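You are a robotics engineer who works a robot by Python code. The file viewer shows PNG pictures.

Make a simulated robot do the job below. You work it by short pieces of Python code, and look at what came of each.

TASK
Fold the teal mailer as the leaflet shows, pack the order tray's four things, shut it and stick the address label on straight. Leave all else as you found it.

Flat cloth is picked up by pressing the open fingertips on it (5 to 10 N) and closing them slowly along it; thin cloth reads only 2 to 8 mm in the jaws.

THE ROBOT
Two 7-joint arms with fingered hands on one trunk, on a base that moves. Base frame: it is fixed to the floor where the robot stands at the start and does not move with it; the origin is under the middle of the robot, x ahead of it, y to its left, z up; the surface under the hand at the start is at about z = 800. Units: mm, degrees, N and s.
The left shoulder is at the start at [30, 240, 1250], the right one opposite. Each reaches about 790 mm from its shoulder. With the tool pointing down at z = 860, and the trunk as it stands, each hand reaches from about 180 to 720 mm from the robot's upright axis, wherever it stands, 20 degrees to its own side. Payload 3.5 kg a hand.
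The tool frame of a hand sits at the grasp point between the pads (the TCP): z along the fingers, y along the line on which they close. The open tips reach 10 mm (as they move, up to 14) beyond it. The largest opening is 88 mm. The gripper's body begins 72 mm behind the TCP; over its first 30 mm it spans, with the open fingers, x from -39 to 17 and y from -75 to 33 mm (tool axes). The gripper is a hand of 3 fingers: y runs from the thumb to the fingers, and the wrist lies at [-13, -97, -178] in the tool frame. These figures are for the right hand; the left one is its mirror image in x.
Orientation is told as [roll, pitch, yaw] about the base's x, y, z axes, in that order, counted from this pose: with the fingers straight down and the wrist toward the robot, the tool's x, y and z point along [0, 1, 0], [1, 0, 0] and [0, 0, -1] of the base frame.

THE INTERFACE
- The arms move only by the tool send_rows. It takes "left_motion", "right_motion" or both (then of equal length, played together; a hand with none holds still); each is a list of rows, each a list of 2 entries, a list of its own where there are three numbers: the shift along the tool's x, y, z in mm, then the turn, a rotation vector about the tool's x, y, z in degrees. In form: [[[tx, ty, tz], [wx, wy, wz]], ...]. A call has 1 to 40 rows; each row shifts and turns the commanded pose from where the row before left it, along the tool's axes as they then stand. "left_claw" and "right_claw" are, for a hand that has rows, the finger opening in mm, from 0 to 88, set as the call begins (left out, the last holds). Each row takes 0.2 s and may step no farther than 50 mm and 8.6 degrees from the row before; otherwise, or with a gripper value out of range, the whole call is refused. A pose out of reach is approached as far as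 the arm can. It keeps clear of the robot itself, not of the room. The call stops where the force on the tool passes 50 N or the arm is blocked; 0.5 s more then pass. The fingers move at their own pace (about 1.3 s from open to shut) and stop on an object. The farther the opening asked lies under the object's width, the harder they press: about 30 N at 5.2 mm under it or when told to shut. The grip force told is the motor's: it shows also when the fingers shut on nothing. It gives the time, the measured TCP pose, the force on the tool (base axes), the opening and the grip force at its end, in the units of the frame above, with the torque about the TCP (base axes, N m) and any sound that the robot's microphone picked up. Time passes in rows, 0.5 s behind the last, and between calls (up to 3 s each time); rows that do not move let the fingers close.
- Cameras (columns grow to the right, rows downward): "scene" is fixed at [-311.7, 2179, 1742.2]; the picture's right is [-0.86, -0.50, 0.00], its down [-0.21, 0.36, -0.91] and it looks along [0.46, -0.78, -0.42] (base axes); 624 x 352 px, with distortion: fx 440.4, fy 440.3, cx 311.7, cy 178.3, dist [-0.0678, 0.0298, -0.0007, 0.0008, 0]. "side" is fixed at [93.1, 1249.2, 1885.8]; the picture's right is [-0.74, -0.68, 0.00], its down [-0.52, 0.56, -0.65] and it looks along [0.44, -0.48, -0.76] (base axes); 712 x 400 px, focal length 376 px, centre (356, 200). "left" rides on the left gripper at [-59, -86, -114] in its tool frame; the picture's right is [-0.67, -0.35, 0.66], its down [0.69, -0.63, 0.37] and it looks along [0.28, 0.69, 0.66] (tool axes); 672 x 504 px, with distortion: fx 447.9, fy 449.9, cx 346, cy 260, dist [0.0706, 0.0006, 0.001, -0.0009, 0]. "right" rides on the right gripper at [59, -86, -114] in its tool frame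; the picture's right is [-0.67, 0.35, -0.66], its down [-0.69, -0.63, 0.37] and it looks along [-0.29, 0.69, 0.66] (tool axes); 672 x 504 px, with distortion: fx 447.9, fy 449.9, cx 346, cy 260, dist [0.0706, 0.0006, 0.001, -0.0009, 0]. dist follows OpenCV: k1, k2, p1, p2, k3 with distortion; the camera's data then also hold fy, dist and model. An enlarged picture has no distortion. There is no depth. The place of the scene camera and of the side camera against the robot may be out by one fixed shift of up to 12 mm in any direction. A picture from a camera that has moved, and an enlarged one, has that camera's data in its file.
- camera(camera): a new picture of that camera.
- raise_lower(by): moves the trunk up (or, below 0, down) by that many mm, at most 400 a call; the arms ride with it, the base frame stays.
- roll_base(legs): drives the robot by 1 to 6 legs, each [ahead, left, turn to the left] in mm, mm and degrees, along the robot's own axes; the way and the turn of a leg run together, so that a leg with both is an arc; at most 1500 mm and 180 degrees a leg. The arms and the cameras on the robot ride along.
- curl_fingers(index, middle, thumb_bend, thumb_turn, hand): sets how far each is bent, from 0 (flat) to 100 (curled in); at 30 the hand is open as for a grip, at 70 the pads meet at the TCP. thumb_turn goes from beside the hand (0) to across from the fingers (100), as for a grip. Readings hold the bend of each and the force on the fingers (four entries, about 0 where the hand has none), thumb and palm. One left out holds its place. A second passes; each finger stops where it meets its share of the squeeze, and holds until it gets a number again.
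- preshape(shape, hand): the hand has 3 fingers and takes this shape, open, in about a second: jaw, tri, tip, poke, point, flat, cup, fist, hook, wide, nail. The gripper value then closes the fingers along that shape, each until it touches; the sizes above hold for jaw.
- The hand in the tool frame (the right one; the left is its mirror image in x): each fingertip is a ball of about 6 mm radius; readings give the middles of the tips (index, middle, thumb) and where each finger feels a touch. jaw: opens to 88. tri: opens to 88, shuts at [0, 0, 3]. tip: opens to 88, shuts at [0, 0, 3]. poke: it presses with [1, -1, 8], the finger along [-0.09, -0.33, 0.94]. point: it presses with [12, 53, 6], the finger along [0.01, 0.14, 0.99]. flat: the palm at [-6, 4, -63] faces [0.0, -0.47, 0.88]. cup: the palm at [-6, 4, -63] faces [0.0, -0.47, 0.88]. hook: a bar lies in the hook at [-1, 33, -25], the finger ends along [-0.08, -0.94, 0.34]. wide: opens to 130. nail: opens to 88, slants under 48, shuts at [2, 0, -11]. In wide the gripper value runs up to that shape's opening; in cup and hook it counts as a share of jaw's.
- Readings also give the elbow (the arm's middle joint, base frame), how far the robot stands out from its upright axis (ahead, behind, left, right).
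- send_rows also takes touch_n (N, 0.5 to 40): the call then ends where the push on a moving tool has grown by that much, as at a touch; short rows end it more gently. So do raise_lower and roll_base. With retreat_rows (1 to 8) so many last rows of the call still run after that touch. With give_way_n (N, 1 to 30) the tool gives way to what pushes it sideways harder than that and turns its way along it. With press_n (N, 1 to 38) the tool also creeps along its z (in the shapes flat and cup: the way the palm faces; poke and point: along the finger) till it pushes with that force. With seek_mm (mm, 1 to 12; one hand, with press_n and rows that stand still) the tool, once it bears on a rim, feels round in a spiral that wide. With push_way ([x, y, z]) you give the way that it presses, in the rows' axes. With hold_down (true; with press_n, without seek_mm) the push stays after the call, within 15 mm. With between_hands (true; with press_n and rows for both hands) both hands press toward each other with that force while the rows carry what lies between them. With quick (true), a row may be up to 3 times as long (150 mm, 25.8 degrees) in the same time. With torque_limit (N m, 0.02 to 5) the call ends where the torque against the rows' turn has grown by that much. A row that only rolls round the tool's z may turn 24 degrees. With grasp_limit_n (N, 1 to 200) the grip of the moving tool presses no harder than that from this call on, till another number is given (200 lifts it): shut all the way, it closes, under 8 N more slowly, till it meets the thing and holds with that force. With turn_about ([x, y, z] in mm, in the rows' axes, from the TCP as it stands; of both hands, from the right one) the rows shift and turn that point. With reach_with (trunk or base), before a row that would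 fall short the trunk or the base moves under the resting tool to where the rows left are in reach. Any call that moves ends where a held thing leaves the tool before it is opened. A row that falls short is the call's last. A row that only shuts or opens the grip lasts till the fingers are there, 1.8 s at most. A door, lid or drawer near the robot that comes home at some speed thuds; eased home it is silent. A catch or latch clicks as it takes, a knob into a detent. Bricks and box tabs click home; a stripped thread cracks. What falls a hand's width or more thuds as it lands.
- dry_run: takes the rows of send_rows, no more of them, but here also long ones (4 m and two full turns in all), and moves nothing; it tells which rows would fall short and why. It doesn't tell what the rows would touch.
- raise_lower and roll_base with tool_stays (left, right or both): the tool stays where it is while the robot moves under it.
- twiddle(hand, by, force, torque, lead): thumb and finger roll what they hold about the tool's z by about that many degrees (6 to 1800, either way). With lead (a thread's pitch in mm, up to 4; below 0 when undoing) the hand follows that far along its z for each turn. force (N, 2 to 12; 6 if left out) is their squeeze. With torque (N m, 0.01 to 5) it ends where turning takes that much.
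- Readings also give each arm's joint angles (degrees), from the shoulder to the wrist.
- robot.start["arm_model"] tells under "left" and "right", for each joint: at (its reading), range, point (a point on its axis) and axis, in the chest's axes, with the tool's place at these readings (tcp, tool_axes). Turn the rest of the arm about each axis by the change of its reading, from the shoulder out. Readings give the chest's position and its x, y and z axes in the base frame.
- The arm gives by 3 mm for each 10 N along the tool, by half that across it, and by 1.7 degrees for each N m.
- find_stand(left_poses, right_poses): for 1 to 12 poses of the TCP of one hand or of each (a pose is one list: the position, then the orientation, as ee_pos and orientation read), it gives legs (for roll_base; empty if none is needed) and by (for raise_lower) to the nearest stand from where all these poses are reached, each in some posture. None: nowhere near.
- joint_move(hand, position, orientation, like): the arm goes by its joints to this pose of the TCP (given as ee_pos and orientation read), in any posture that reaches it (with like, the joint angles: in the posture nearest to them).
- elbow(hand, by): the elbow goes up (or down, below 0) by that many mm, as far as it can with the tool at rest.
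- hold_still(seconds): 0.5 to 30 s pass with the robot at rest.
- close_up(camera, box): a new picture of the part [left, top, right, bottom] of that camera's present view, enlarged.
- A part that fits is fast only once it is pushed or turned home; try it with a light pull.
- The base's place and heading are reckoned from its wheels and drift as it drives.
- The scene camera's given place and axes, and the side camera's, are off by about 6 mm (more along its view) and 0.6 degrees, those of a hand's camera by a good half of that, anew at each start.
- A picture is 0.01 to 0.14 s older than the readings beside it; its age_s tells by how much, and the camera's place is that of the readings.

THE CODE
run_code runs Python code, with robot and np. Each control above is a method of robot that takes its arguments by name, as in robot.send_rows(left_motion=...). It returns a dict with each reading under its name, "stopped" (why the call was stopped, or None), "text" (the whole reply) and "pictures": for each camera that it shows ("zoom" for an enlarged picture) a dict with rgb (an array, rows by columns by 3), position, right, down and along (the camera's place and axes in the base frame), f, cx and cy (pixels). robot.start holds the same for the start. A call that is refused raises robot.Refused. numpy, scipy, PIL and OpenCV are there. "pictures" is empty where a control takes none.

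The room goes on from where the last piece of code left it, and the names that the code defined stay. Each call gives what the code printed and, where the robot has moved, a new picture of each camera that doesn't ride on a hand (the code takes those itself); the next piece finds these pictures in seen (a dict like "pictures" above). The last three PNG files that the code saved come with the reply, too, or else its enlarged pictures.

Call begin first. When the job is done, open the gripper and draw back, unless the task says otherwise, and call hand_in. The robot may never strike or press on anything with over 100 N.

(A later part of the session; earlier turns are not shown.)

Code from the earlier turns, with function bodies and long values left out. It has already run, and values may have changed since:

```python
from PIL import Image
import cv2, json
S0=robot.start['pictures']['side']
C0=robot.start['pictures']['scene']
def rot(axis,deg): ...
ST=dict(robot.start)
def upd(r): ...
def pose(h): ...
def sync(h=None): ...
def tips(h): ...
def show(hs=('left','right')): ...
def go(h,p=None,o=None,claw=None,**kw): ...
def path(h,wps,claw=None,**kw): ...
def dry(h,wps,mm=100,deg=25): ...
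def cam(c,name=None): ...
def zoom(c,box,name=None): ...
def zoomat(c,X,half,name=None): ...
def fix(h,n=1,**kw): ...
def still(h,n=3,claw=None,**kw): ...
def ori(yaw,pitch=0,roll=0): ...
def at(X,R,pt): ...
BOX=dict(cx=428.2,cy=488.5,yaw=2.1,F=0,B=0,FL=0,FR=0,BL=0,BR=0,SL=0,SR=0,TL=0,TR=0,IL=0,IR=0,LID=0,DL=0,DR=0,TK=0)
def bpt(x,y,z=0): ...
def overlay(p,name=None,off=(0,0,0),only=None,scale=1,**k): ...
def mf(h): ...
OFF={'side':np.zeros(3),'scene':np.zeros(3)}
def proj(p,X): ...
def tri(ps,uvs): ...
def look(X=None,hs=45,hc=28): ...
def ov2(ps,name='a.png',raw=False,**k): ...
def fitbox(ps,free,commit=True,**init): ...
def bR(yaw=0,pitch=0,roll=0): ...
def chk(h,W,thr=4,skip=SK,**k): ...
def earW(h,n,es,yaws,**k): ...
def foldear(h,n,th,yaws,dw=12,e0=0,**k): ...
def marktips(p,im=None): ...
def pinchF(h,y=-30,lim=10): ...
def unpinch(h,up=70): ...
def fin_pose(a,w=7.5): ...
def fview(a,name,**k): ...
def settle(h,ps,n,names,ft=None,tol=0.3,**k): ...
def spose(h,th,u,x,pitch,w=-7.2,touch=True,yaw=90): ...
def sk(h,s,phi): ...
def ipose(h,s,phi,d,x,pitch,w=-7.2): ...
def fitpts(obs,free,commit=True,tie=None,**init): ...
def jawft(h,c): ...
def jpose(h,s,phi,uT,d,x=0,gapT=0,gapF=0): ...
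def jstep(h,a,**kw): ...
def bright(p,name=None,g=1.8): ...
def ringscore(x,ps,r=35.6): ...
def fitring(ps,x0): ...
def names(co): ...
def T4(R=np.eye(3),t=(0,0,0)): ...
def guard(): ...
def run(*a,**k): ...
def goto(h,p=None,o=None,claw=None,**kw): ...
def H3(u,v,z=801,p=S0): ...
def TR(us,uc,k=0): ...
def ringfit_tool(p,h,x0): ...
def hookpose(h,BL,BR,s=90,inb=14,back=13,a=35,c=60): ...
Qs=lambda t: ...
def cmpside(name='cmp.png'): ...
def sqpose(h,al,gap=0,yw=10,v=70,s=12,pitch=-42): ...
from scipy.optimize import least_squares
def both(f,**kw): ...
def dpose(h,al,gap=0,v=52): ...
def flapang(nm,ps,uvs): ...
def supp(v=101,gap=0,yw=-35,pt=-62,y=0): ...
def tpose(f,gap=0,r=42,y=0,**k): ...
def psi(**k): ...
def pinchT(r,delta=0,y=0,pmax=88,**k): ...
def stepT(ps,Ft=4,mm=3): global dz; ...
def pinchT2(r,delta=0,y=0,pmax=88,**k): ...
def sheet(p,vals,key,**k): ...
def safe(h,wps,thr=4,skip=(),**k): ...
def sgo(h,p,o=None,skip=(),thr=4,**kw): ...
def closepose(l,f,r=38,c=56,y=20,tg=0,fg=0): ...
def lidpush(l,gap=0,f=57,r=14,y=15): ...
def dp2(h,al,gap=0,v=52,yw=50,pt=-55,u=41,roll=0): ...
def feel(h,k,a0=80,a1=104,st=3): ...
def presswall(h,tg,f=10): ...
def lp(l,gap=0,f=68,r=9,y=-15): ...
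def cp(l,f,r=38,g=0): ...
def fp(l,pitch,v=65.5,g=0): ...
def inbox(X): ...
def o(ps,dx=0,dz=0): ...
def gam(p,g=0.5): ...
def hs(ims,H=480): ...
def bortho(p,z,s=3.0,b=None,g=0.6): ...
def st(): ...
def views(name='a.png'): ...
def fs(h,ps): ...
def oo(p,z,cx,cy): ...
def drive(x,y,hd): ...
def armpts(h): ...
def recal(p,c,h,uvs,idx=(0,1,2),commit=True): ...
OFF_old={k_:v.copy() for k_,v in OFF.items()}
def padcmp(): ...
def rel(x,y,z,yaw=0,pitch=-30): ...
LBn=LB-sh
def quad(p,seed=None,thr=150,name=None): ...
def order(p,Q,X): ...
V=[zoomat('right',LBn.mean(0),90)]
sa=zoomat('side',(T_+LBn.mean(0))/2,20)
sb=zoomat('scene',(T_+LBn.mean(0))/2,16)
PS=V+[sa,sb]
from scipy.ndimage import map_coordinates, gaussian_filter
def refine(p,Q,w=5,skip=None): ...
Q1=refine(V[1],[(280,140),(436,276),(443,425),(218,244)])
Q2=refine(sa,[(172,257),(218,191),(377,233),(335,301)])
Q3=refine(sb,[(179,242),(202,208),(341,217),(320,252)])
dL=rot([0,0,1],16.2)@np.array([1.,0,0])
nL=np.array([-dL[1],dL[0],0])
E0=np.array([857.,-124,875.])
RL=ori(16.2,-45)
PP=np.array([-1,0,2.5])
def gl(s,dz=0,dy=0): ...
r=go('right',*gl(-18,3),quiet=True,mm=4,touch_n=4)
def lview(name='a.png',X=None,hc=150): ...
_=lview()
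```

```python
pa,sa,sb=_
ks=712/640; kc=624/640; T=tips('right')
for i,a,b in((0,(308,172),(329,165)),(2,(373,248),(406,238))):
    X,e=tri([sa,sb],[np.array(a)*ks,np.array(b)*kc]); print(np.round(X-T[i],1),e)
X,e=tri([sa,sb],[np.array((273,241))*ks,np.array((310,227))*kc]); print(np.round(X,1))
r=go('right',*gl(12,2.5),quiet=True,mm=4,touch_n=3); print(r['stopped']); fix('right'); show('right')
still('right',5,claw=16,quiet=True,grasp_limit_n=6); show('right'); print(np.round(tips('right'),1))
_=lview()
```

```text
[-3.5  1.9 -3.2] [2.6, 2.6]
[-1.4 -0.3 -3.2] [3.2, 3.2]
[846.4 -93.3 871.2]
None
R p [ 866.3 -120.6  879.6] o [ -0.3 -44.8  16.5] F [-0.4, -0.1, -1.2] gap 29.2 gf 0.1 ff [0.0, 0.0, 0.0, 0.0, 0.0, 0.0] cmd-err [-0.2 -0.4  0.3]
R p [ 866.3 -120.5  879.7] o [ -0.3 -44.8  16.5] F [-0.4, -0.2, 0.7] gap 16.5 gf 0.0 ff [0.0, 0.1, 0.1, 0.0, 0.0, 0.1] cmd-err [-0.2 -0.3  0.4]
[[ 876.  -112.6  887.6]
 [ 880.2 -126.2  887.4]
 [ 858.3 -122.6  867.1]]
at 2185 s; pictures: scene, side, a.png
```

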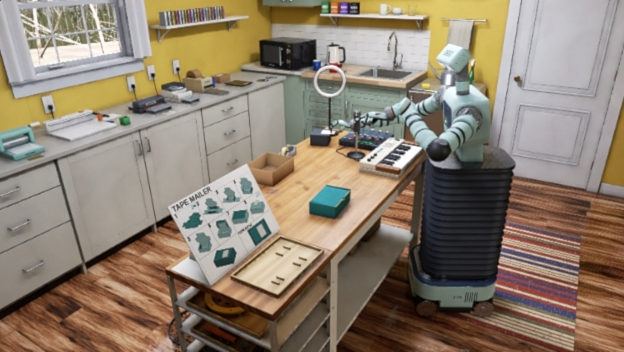

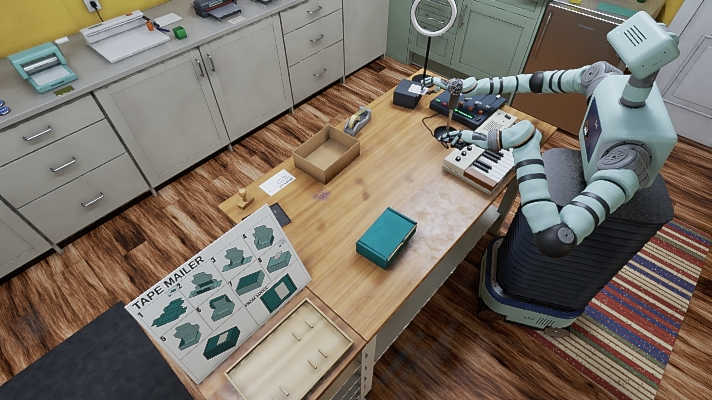

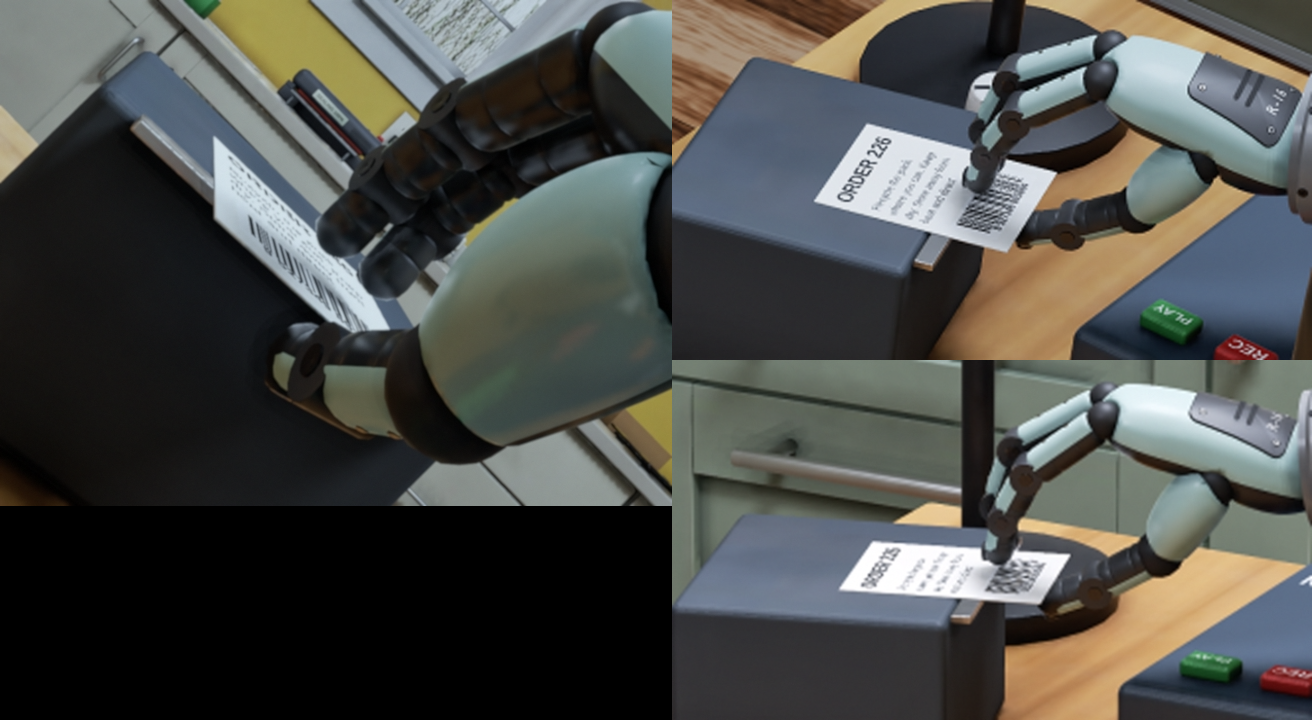

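```python
def rs():
    still('right',2,quiet=True); print(mf('right'),ST['right_finger forces'],ST['right_finger_gap'],np.round(tips('right')[[0,2]],1).tolist())
go('right',*gl(15,2),quiet=True,mm=2); rs()
still('right',5,claw=8,quiet=True); rs()
r=go('right',*gl(15,8),quiet=True,mm=2,touch_n=3); print(r['stopped']); rs()
_=lview()
```

```text
[-0.15 -0.16 -0.16] [0.0, 0.0, 0.0, 0.0, 0.0, 0.1] 16.3 [[879.4, -111.2, 887.3], [861.7, -121.2, 866.8]]
[ 0.   -0.18  0.24] [0.1, 0.0, 0.0, 0.1, 0.1, 0.0] 9.2 [[876.8, -111.3, 884.5], [863.8, -121.0, 870.0]]
None
[0.22 0.43 0.03] [0.0, 0.0, 0.0, 0.1, 0.0, 0.0] 9.2 [[877.6, -111.2, 890.1], [864.6, -120.8, 875.6]]
at 2190 s; pictures: scene, side, a.png
```

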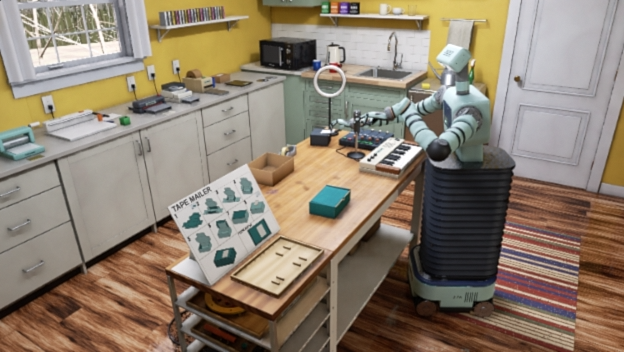

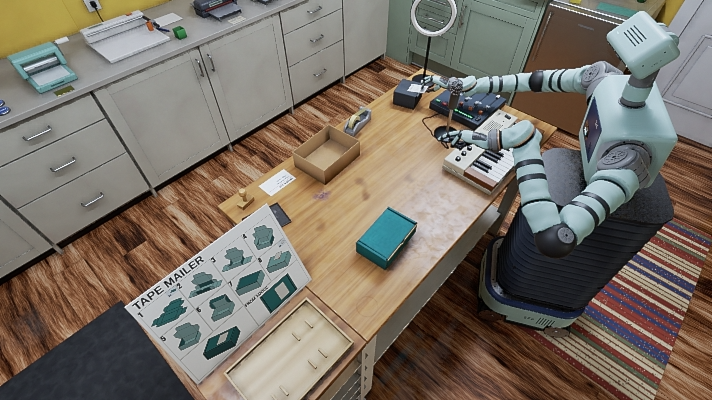

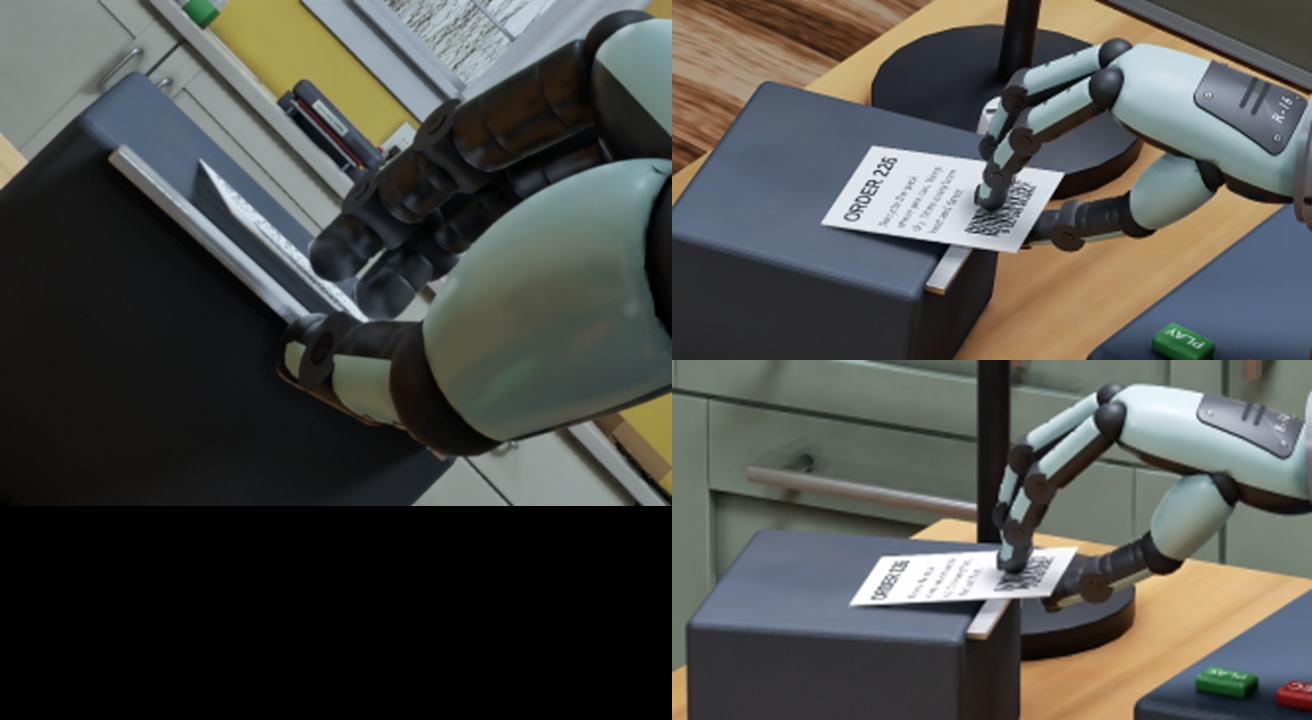

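```python
go('right',*gl(18,18),quiet=True,mm=2); rs()
still('right',5,claw=4,quiet=True); rs()
still('right',7,claw=0,quiet=True,grasp_limit_n=7); rs(); show('right'); print(ST['right_fingertips'])
_=lview()
```

```text
[-0.19 -0.26  0.08] [0.0, 0.1, 0.0, 0.0, 0.0, 0.0] 9.2 [[880.3, -109.2, 899.7], [867.3, -118.8, 885.2]]
[ 0.15 -0.16  0.4 ] [2.2, 0.3, 0.0, 0.0, 2.3, 0.0] 5.1 [[878.0, -110.3, 897.0], [870.8, -117.4, 889.0]]
[0.93 0.21 0.7 ] [4.2, 1.6, 0.1, 0.0, 4.7, 0.0] 3.6 [[878.8, -112.1, 897.0], [870.9, -119.1, 889.4]]
R p [ 873.3 -118.6  895.3] o [ -0.2 -45.   16.4] F [0.1, 0.4, 0.0] gap 3.6 gf 7.0 ff [4.2, 1.6, 0.1, 0.0, 4.7, 0.0] cmd-err [ 1.  -0.1  0.5]
[[4.7, 6.2, 3.8], [-8.5, 7.1, 2.1], [0.2, -5.9, 2.5]]
at 2197 s; pictures: scene, side, a.png
```

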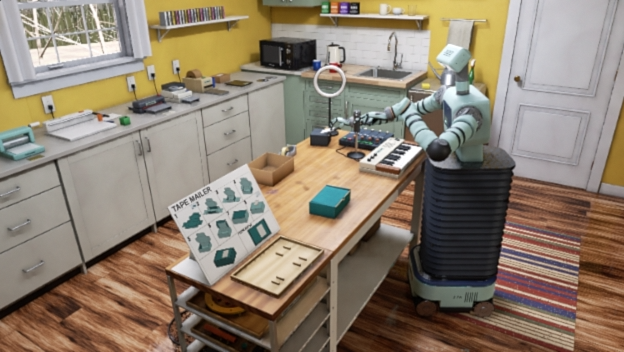

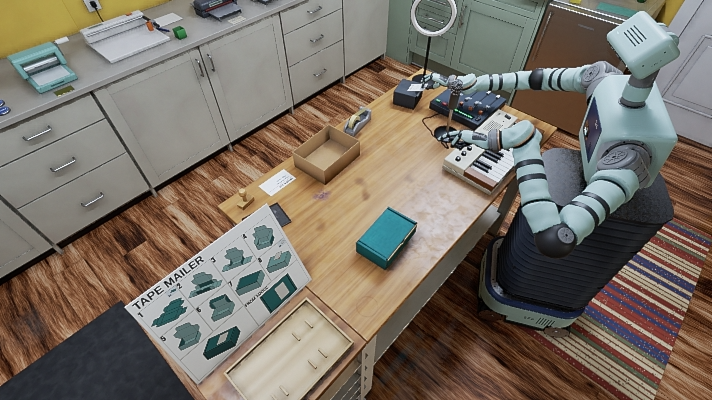

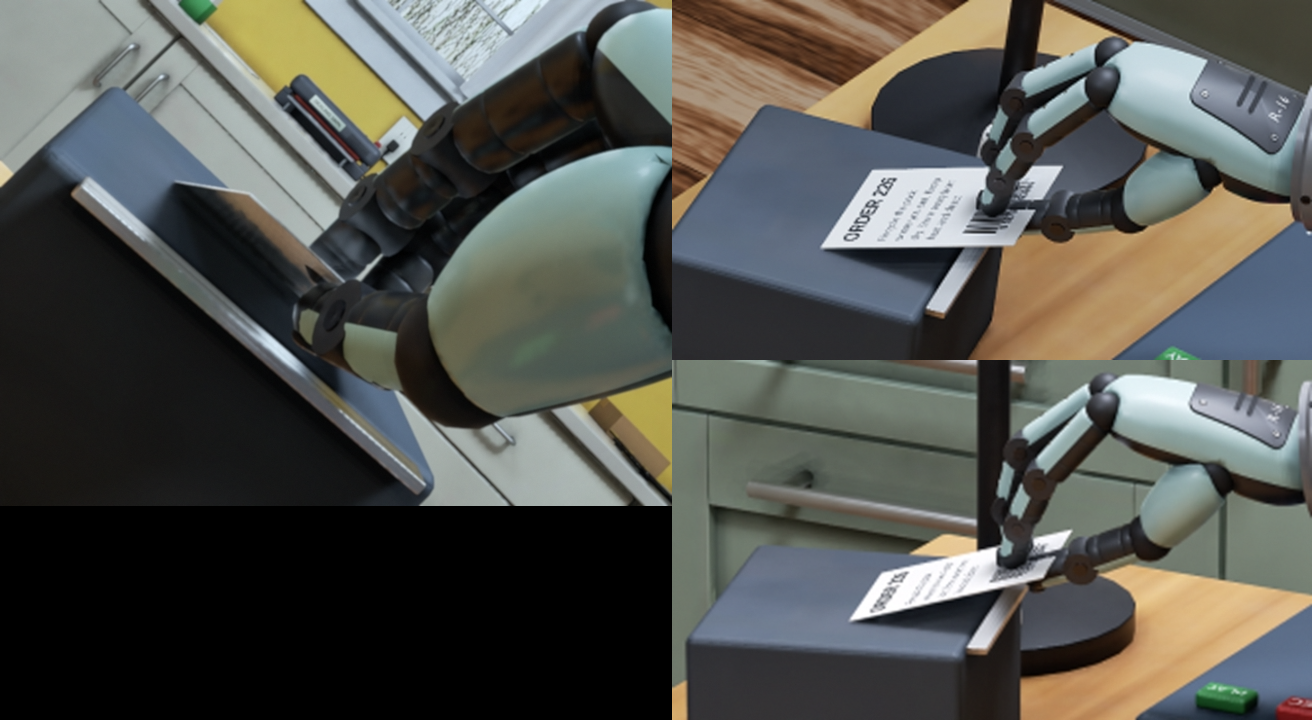

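```python
for s,dz in((21,28),(23,38),(23,50),(20,68)):
    r=go('right',*gl(s,dz),quiet=True,mm=2.5); rs()
    if r['stopped'] or ST['right_finger forces'][4]<1: print(r['stopped']); break
print(ST['right_fingertips'])
_=lview(X=pose('right')[0]+20*dL+[0,0,-15],hc=170)
```

```text
[ 0.34 -0.02 -0.11] [3.2, 0.8, 0.0, 0.0, 3.8, 0.1] 4.6 [[880.2, -110.5, 906.4], [872.8, -117.0, 900.6]]
[0.23 0.26 0.04] [2.7, 0.8, 0.1, 0.0, 3.4, 0.0] 4.6 [[881.8, -111.2, 916.5], [874.4, -117.7, 910.7]]
[-0.43  0.2  -0.24] [2.5, 1.1, 0.0, 0.1, 3.7, 0.0] 2.7 [[882.5, -112.4, 927.8], [876.7, -118.3, 923.5]]
[ 0.02  0.23 -0.02] [2.5, 1.1, 0.1, 0.0, 3.6, 0.0] 2.7 [[879.6, -111.4, 947.5], [873.9, -117.3, 943.2]]
[[3.7, 5.3, 3.1], [-8.0, 6.0, 1.3], [-0.4, -2.8, 1.1]]
at 2205 s; pictures: scene, side, a.png
```

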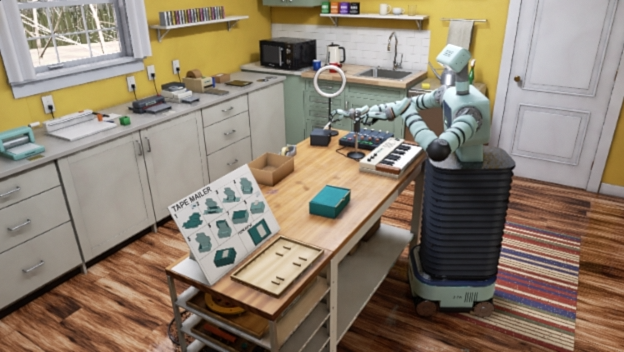

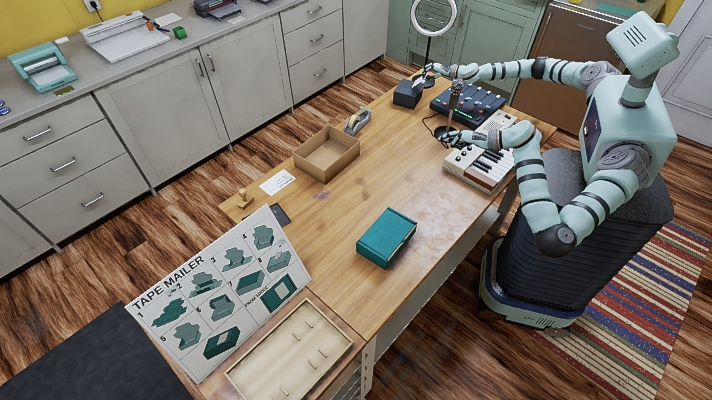

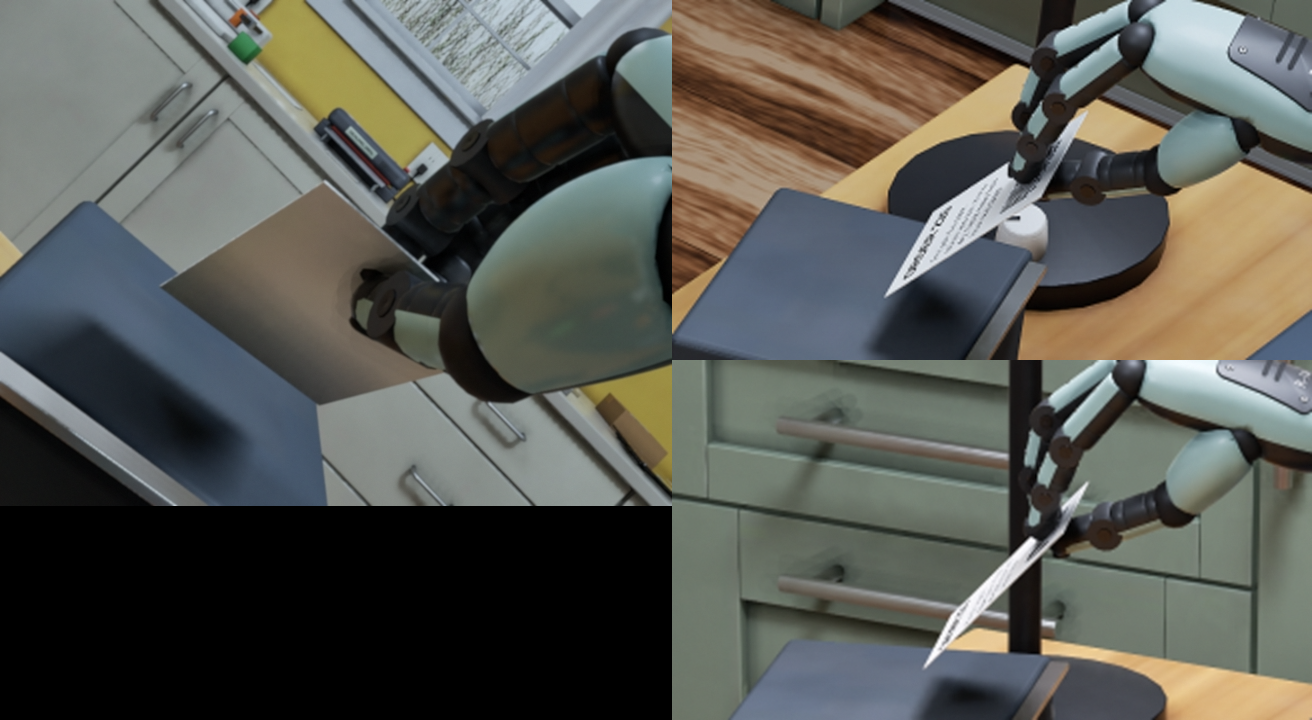

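```python
def held():
    still('right',1,quiet=True); print('held',ST['right_finger forces'],ST['right_fingertips']); return ST['right_finger forces'][4]>1
sync(); path('right',[(np.array([850,-135,990.]),ori(16,-45)),(np.array([790,-165,1030.]),ori(16,-45))],quiet=True,mm=15); print(armpts('right').tolist()); assert held()
path('right',[(np.array([740,-175,1150.]),ori(18,-42)),rel(560,-340,1200,pitch=-40)],quiet=True,mm=20); print(armpts('right').tolist(),ST['right_joint angles']); assert held()
r=drive(-150,-24,ST['robot x, y, heading'][2]); held(); show('right')
```

```text
[[219.0, -213.0, 1140.0], [409.0, -447.0, 1113.0], [600.0, -234.0, 1083.0]]
held [2.8, 1.4, 0.1, 0.0, 4.3, 0.0] [[3.7, 5.3, 3.1], [-8.0, 6.0, 1.3], [-0.4, -2.8, 1.1]]
[[225.0, -208.0, 1144.0], [396.0, -446.0, 1222.0], [527.0, -194.0, 1269.0]] [53.0, 102.3, -25.4, 124.0, 60.1, -55.6, 83.0]
held [2.8, 1.4, 0.0, 0.0, 4.0, 0.0] [[3.7, 5.3, 3.1], [-8.0, 6.0, 1.3], [-0.7, -4.4, 0.9]]
None [-150.1, -21.3, 24.4]
held [2.9, 1.0, 0.0, 0.0, 3.9, 0.0] [[3.7, 5.3, 3.1], [-9.9, 6.4, 2.3], [0.6, -4.7, 1.5]]
R p [ 498.8  -99.1 1198.6] o [ -0.3 -39.9  24.3] F [-0.5, -0.4, 0.0] gap 2.5 gf 6.8 ff [2.9, 1.0, 0.0, 0.0, 3.9, 0.0] cmd-err [-0.9  0.5 -1.2]
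at 2215 s; pictures: scene, side
```

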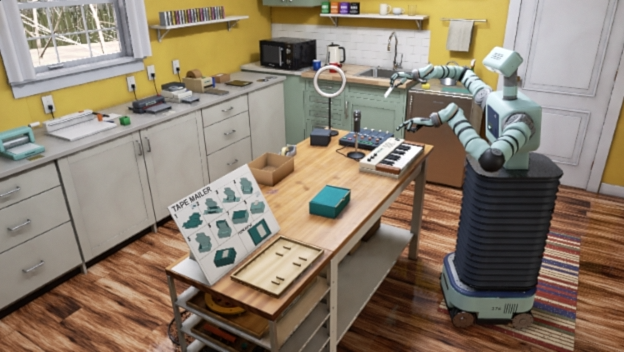

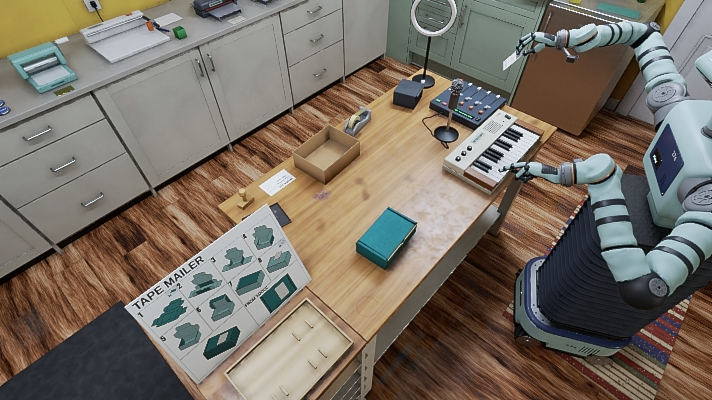

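```python
r=drive(-150,680,3); assert held(); show('right'); show('left')
goto('right',np.array([430,470,1080.]),ori(5,-45),mm=20); assert held(); print(armpts('right').tolist(),ST['right_joint angles'])
T_=tips('left').mean(0); sa=zoomat('side',T_,16); sb=zoomat('scene',T_,14)
T2_=tips('right').mean(0)+[20,0,-20]; sc2=zoomat('side',T2_,24); sd2=zoomat('scene',T2_,18)
Image.fromarray(np.vstack([hs([marktips(sa),marktips(sb)],400),hs([marktips(sc2),marktips(sd2)],400)])).save('b.png')
pr_=cam('right','a.png')
```

```text
None [-149.5, 696.5, 1.0]
held [2.7, 1.5, 0.0, 0.0, 4.3, 0.0] [[3.7, 5.3, 3.1], [-9.9, 6.4, 2.3], [-0.5, -4.0, 1.5]]
R p [ 416.4  371.7 1198.6] o [  0.  -39.9   1.1] F [0.0, -0.4, 0.3] gap 1.2 gf 7.4 ff [2.7, 1.5, 0.0, 0.0, 4.3, 0.0] cmd-err [1.1 2.8 1.8]
L p [ 384.   934.6 1108.6] o [  0.1 -30.    0.8] F [0.7, -0.2, 0.5] gap 0.0 gf 0.1 ff [0.0, 0.1, 0.1, 0.0, 0.0, 0.1] cmd-err [-0.4  0.3  0.1]
R p [ 428.6  470.  1080.7] o [ -0.2 -45.    5.2] F [0.2, -0.6, -0.6] gap 1.2 gf 7.1 ff [2.8, 1.6, 0.1, 0.0, 4.4, 0.0] cmd-err [-1.4  0.   0.7]
held [2.8, 1.5, 0.0, 0.0, 4.2, 0.0] [[3.7, 5.3, 3.1], [-10.2, 4.6, 1.0], [-0.5, -4.0, 1.5]]
[[-83.0, 457.0, 1141.0], [73.0, 204.0, 1087.0], [230.0, 439.0, 1132.0]] [47.9, 71.6, -35.1, 127.0, 27.3, -69.8, 93.3]
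at 2225 s; pictures: scene, side, b.png, a.png
```

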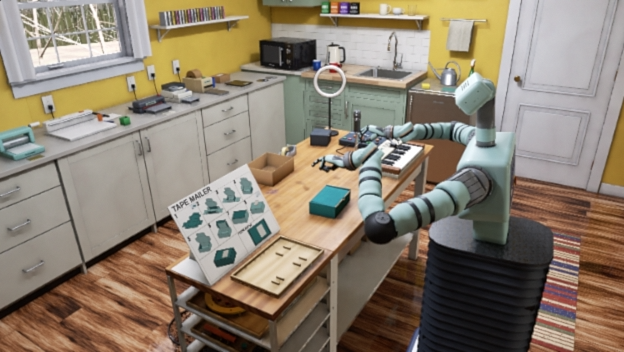

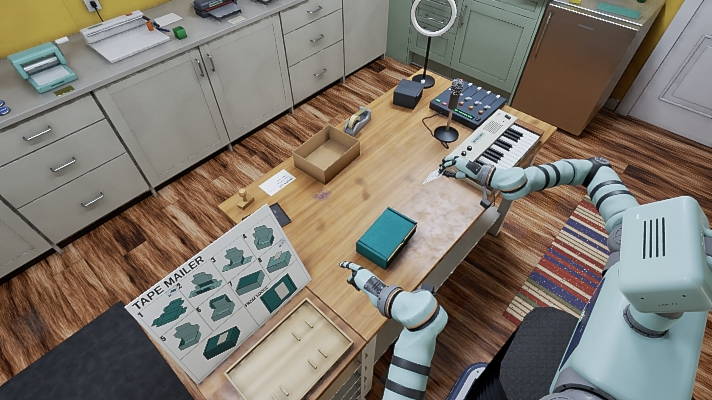

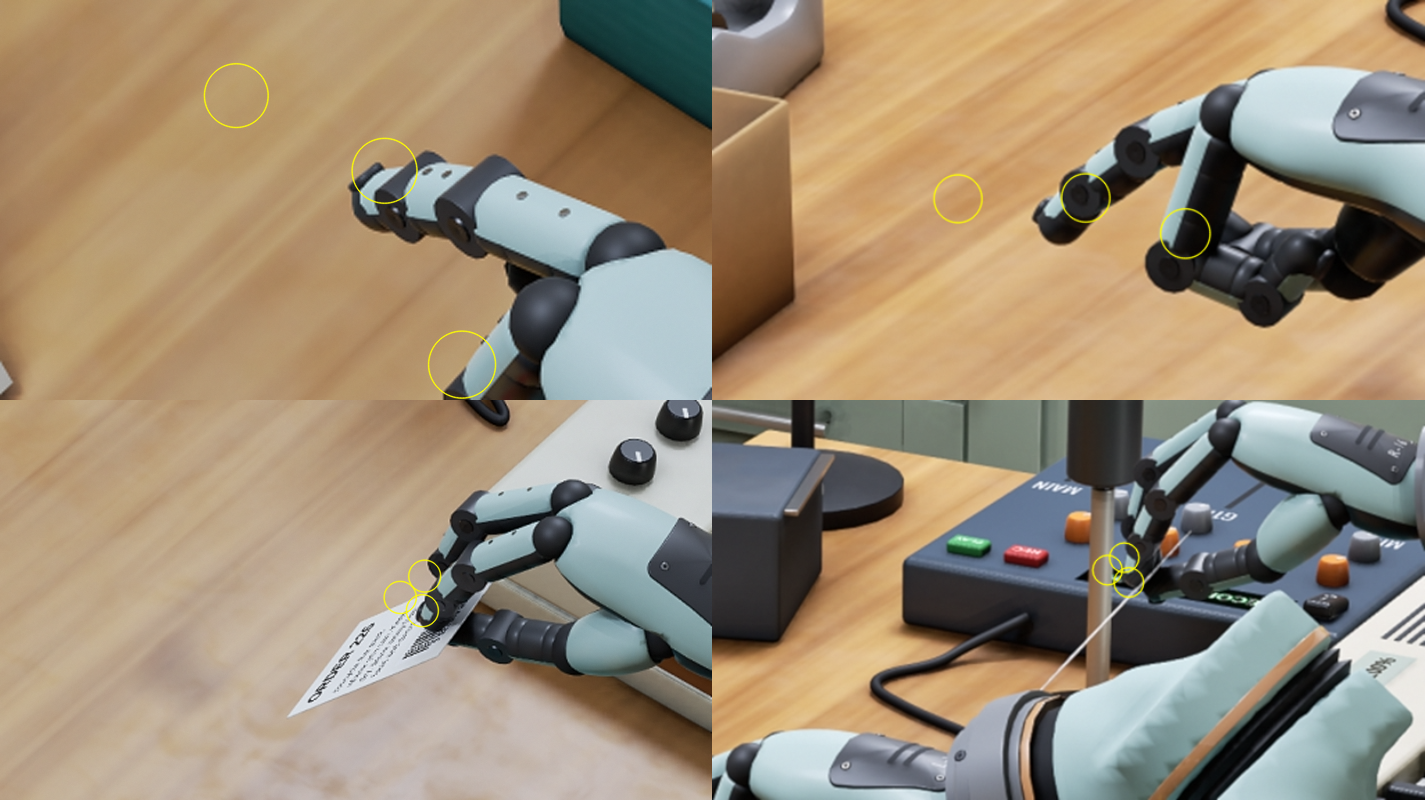

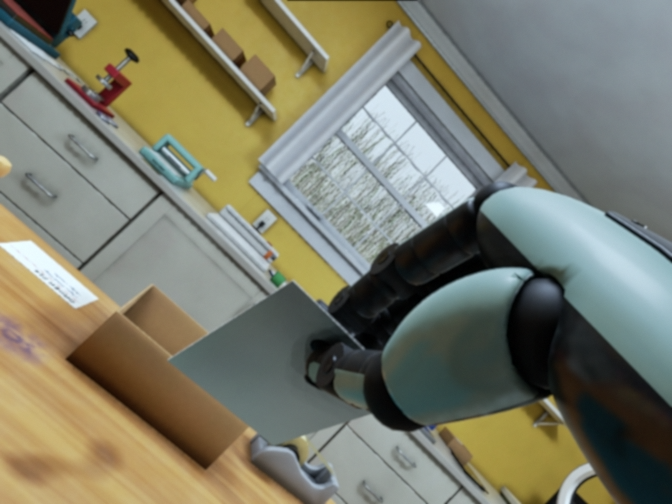

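```python
lz=zoom('side',[255,262,295,312]); 
# rectify the FROM ABOVE panel
Image.fromarray(np.asarray(lz['rgb']).astype(np.uint8)).save('a.png'); print(lz['rgb'].shape)
lz2=zoom('scene',[205,215,285,275],'b.png')
```

```text
(400, 712, 3)
at 2225 s; pictures: a.png, b.png
```

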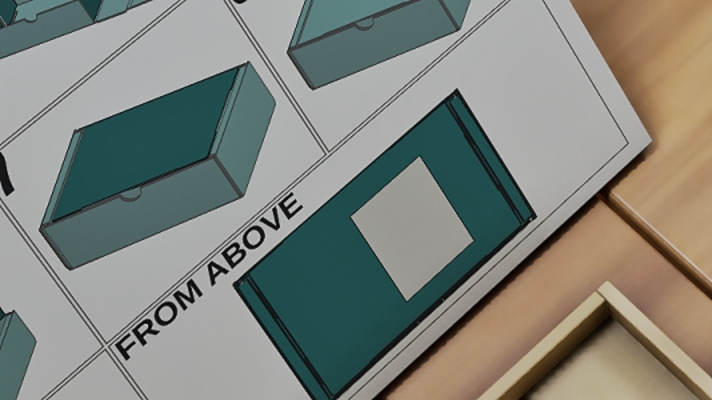

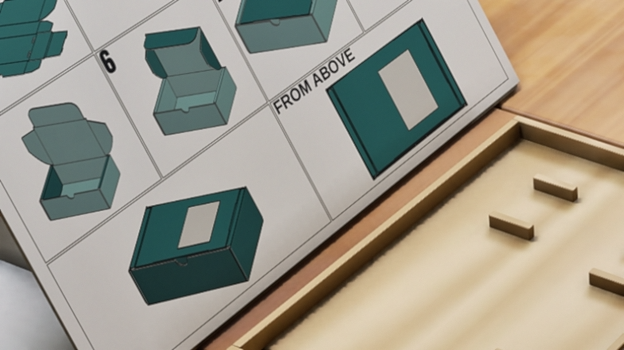

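```python
lz=zoom('side',[248,270,306,308],'a.png')
def homo(src,pts):
    H=cv2.getPerspectiveTransform(np.float32(src),np.float32([(60.5,95.2),(60.5,-95.2),(-60.5,-95.2),(-60.5,95.2)])); return cv2.perspectiveTransform(np.float32([pts]),H)[0],H
o1,_H=homo([(326,89),(422,19),(467,104),(374,179)],[(378,71),(408,50),(438,107),(408,130)]); print(np.round(o1,1),o1.mean(0))
```

```text
[[ 40.7  10. ]
 [ 39.5 -49.6]
 [-40.4 -49.3]
 [-39.6  11.9]] [  0.04859638 -19.250124  ]
at 2225 s; pictures: a.png
```

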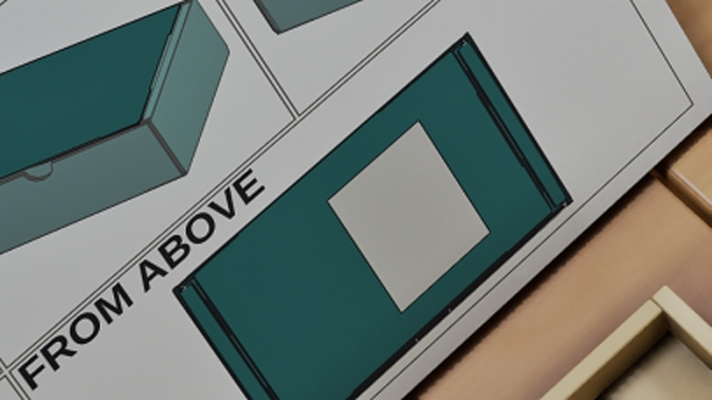

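```python
CAL={'th':0.0,'side':OFF['side'].copy(),'scene':OFF['scene'].copy(),'C':np.array([500,630,0.])}
def which(p):
    for k_,c in(('side',S0),('scene',C0)):
        if np.linalg.norm(np.array(p['position'])-c['position'])<1: return k_
def Wp(p,cal=None):
    cal=cal or CAL; k_=which(p)
    if k_ is None: return p
    Rz=rot([0,0,1],-cal['th']); q=dict(p); q['position']=Rz@(np.array(p['position'],float)-cal[k_]-cal['C'])+cal['C']
    for a in('right','down','along'): q[a]=Rz@np.array(p[a],float)
    return q
def calib(obs,th=True):
    def mk(x): return {**CAL,'th':x[0] if th else CAL['th'],'side':np.r_[x[1:3],CAL['side'][2]],'scene':np.r_[x[3:5],CAL['scene'][2]]}
    def res(x):
        c=mk(x); out=[]
        for p,X,uv in obs:
            q=Wp(p,c); out.append((proj(q,X)[0]-uv)*np.linalg.norm(X-q['position'])/p['f'])
        return np.r_[np.concatenate(out),0.01*(x[0]-CAL['th'])]
    r=least_squares(res,np.r_[CAL['th'],CAL['side'][:2],CAL['scene'][:2]]); CAL.update(mk(r.x)); print(np.round(r.x,2),np.round(r.fun,1))
    OFF['side']=CAL['side'].copy(); OFF['scene']=CAL['scene'].copy()
TL_,TR_=tips('left')[0],tips('right')[0]
calib([(sa,TL_,(382,200)),(sb,TL_,((1059-712)*.875,221*.875)),(sc2,TR_,(434,211)),(sd2,TR_,((1131-712)*.875,171*.875))])
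Xb=np.array([510.6,633.7,0])+OFF_old['side']-CAL['side']; BOX.update(cx=float(Xb[0]),cy=float(Xb[1]),yaw=6.1-CAL['th'],B=89,LID=93)
ps=[Wp(p) for p in look(bpt(0,0,30),34,24)]; b=fitbox(ps,['cx','cy','yaw']); ov2(ps,'a.png',only=['LID','F','SL','TL','TR','B']); held()
```

```text
[ 2.59  3.79 22.61 -8.22 17.32] [-0.5 -0.7  1.  -0.4  0.5  0.8 -1.   0.7  0. ]
{'cx': 500.5, 'cy': 620.0, 'yaw': 3.6} cost -58.1 best -118.1
held [2.7, 1.5, 0.1, 0.1, 4.2, 0.0] [[3.7, 5.3, 3.1], [-10.2, 4.6, 1.0], [-0.5, -4.0, 1.5]]
at 2225 s; pictures: scene, side, a.png
```

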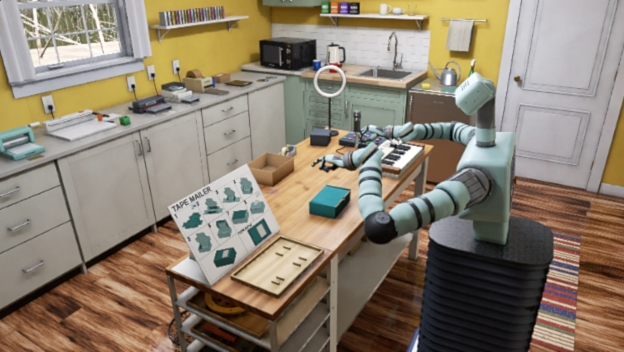

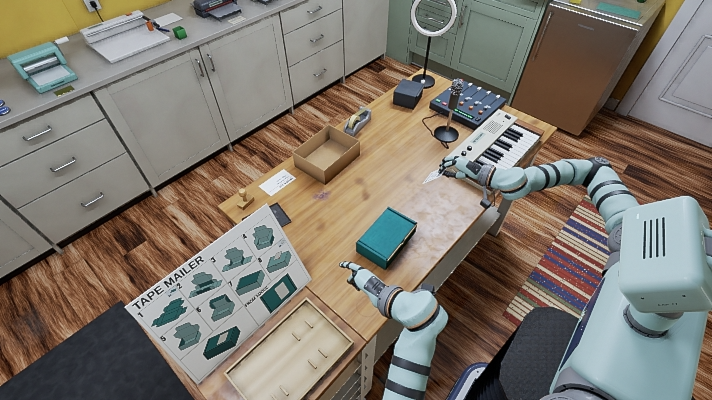

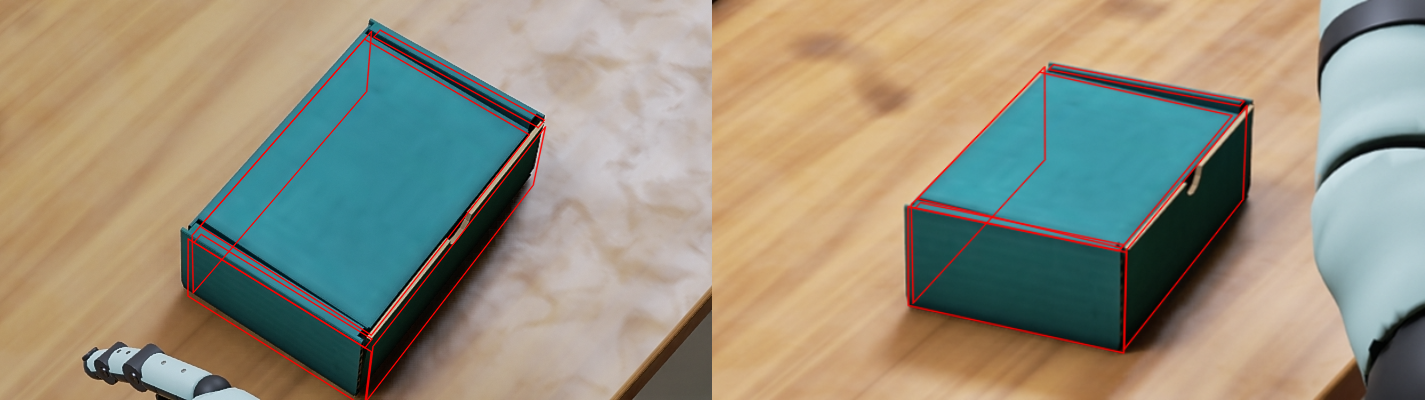

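```python
sync()
Rw=bR(-55,-10); tipL=np.array(ST['left_fingertips'][0]); print(tipL)
wl=at(bpt(20,170,85),Rw,tipL)
dry('left',[(wl[0]+[0,0,80],Rw),wl,at(bpt(34,-19.5,65),Rw,tipL)])
goto('left',wl[0]+[0,0,80],Rw); goto('left',*wl); print(ST['left_joint angles'],ST['left_elbow'])
R1=bR(0,-58); p1=at(bpt(-18,-19.5,135),R1,PP)
dry('right',[(p1[0]+[0,0,40],R1),p1,at(bpt(-22,-19.5,72),R1,PP)])
goto('right',p1[0]+[0,0,40],R1,mm=20); goto('right',*p1,mm=10); held(); print(armpts('right').tolist(),ST['right_joint angles'])
sa=zoomat('side',bpt(0,20,85),30); sb=zoomat('scene',bpt(0,40,90),22); pr_=cam('right')
Image.fromarray(marktips(Wp(sa))).save('a.png'); Image.fromarray(marktips(Wp(sb))).save('b.png'); Image.fromarray(overlay(pr_,only=['LID','F','TL','TR'])).save('c.png')
```

```text
[-10.3  52.6  -0.3]
dry: every row is in reach
left fingertips at the last pose, as now bent (base frame): [[538.0, 602.0, 865.0], [511.0, 666.0, 902.0], [516.0, 624.0, 882.0]]
L p [483.2 838.6 957.9] o [ -0.2  -9.8 -51.6] F [0.2, -0.8, -0.5] gap 0.0 gf 0.0 ff [0.0, 0.0, 0.1, 0.1, 0.1, 0.1] cmd-err [-2.4  0.8  1.3]
L p [486.3 838.5 878.7] o [  0.3 -10.4 -51. ] F [-0.4, 0.0, 0.2] gap 0.0 gf 0.0 ff [0.0, 0.0, 0.1, 0.1, 0.0, 0.0] cmd-err [0.7 0.7 2.1]
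[59.5, 39.2, -40.2, 70.3, 95.0, -59.7, -11.1] [152.2, 1069.1, 1029.0]
dry: every row is in reach
right fingertips at the last pose, as now bent (base frame): [[481.0, 606.0, 878.0], [481.0, 592.0, 878.0], [475.0, 600.0, 871.0]]
R p [480.  600.2 977.8] o [  0.2 -57.9   3.3] F [-0.2, 0.4, 0.4] gap 2.8 gf 6.6 ff [3.0, 1.7, 0.0, 0.0, 4.6, 0.0] cmd-err [-1.6 -0.1  0.5]
R p [482.5 600.3 937.9] o [ -0.4 -58.4   3.7] F [-0.1, 0.0, 0.0] gap 0.5 gf 7.1 ff [3.0, 1.6, 0.1, 0.0, 4.5, 0.1] cmd-err [0.9 0.  0.6]
held [2.9, 1.5, 0.0, 0.0, 4.6, 0.0] [[4.9, 4.2, 3.2], [-9.3, 5.8, 3.3], [0.2, -2.6, 2.5]]
[[-83.0, 457.0, 1141.0], [118.0, 336.0, 950.0], [278.0, 575.0, 945.0]] [45.1, 35.2, -52.4, 98.4, -26.7, -67.0, 109.3]
at 2236 s; pictures: scene, side, a.png, b.png, c.png
```

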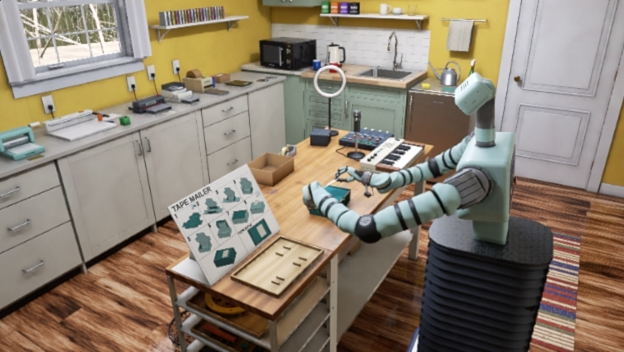

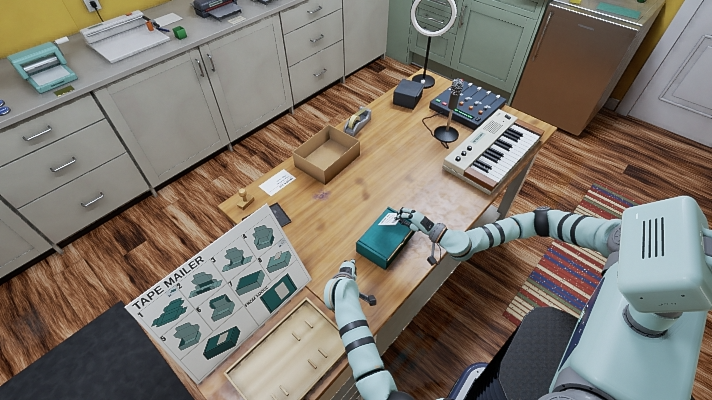

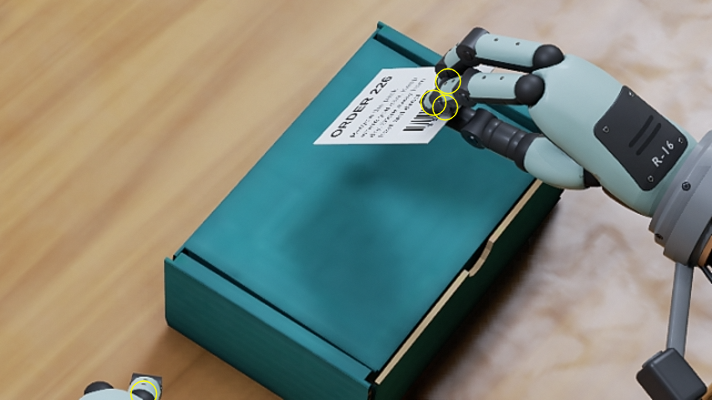

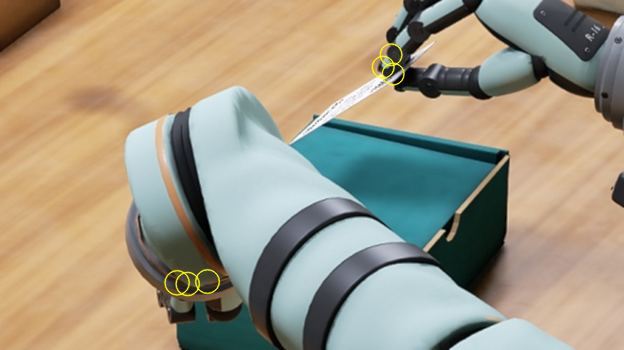

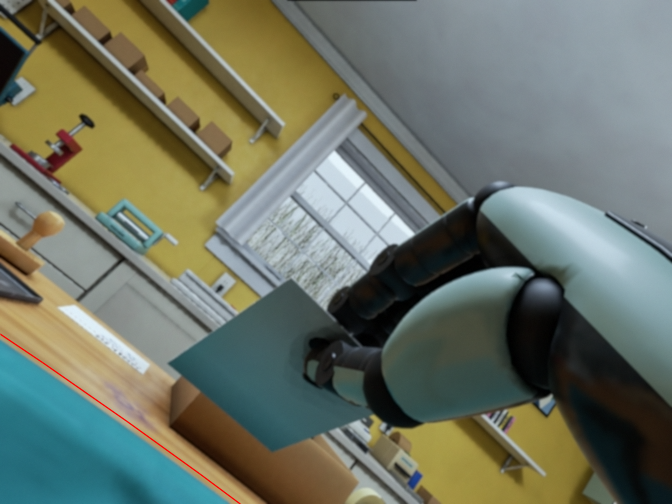

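```python
def bo(p,z,s=4.0,xr=(-72,72),yr=(-105,105),lab=True,g=0.8):
    W=int((yr[1]-yr[0])*s); H=int((xr[1]-xr[0])*s); jj,ii=np.meshgrid(np.arange(W),np.arange(H))
    Xb=np.stack([xr[1]-ii/s,yr[1]-jj/s,np.full(ii.shape,float(z))],-1).reshape(-1,3)
    X=bpt(0,0,0)+Xb@rot([0,0,1],BOX['yaw']).T
    uv=proj(p,X).reshape(H,W,2).astype(np.float32)
    im=np.ascontiguousarray(cv2.remap(gam(p,g),uv[...,0],uv[...,1],cv2.INTER_CUBIC))
    if lab is None: return im
    f=lambda x,y:(int(round((yr[1]-y)*s)),int(round((xr[1]-x)*s)))
    cv2.rectangle(im,f(60.5,95.2),f(-60.5,-95.2),(255,0,0),1)
    if lab: cv2.rectangle(im,f(40.5,10.5),f(-40.5,-49.5),(255,255,0),1)
    return im
pl=cam('left')
Image.fromarray(np.hstack([bo(ps[0],60,3.4),bo(ps[1],60,3.4)])).save('a.png')
Image.fromarray(overlay(pl,only=['LID','F','TL','TR'])).save('b.png')
rz=zoom('right',[140,250,420,460],'c.png')
```

```text
at 2236 s; pictures: a.png, b.png, c.png
```

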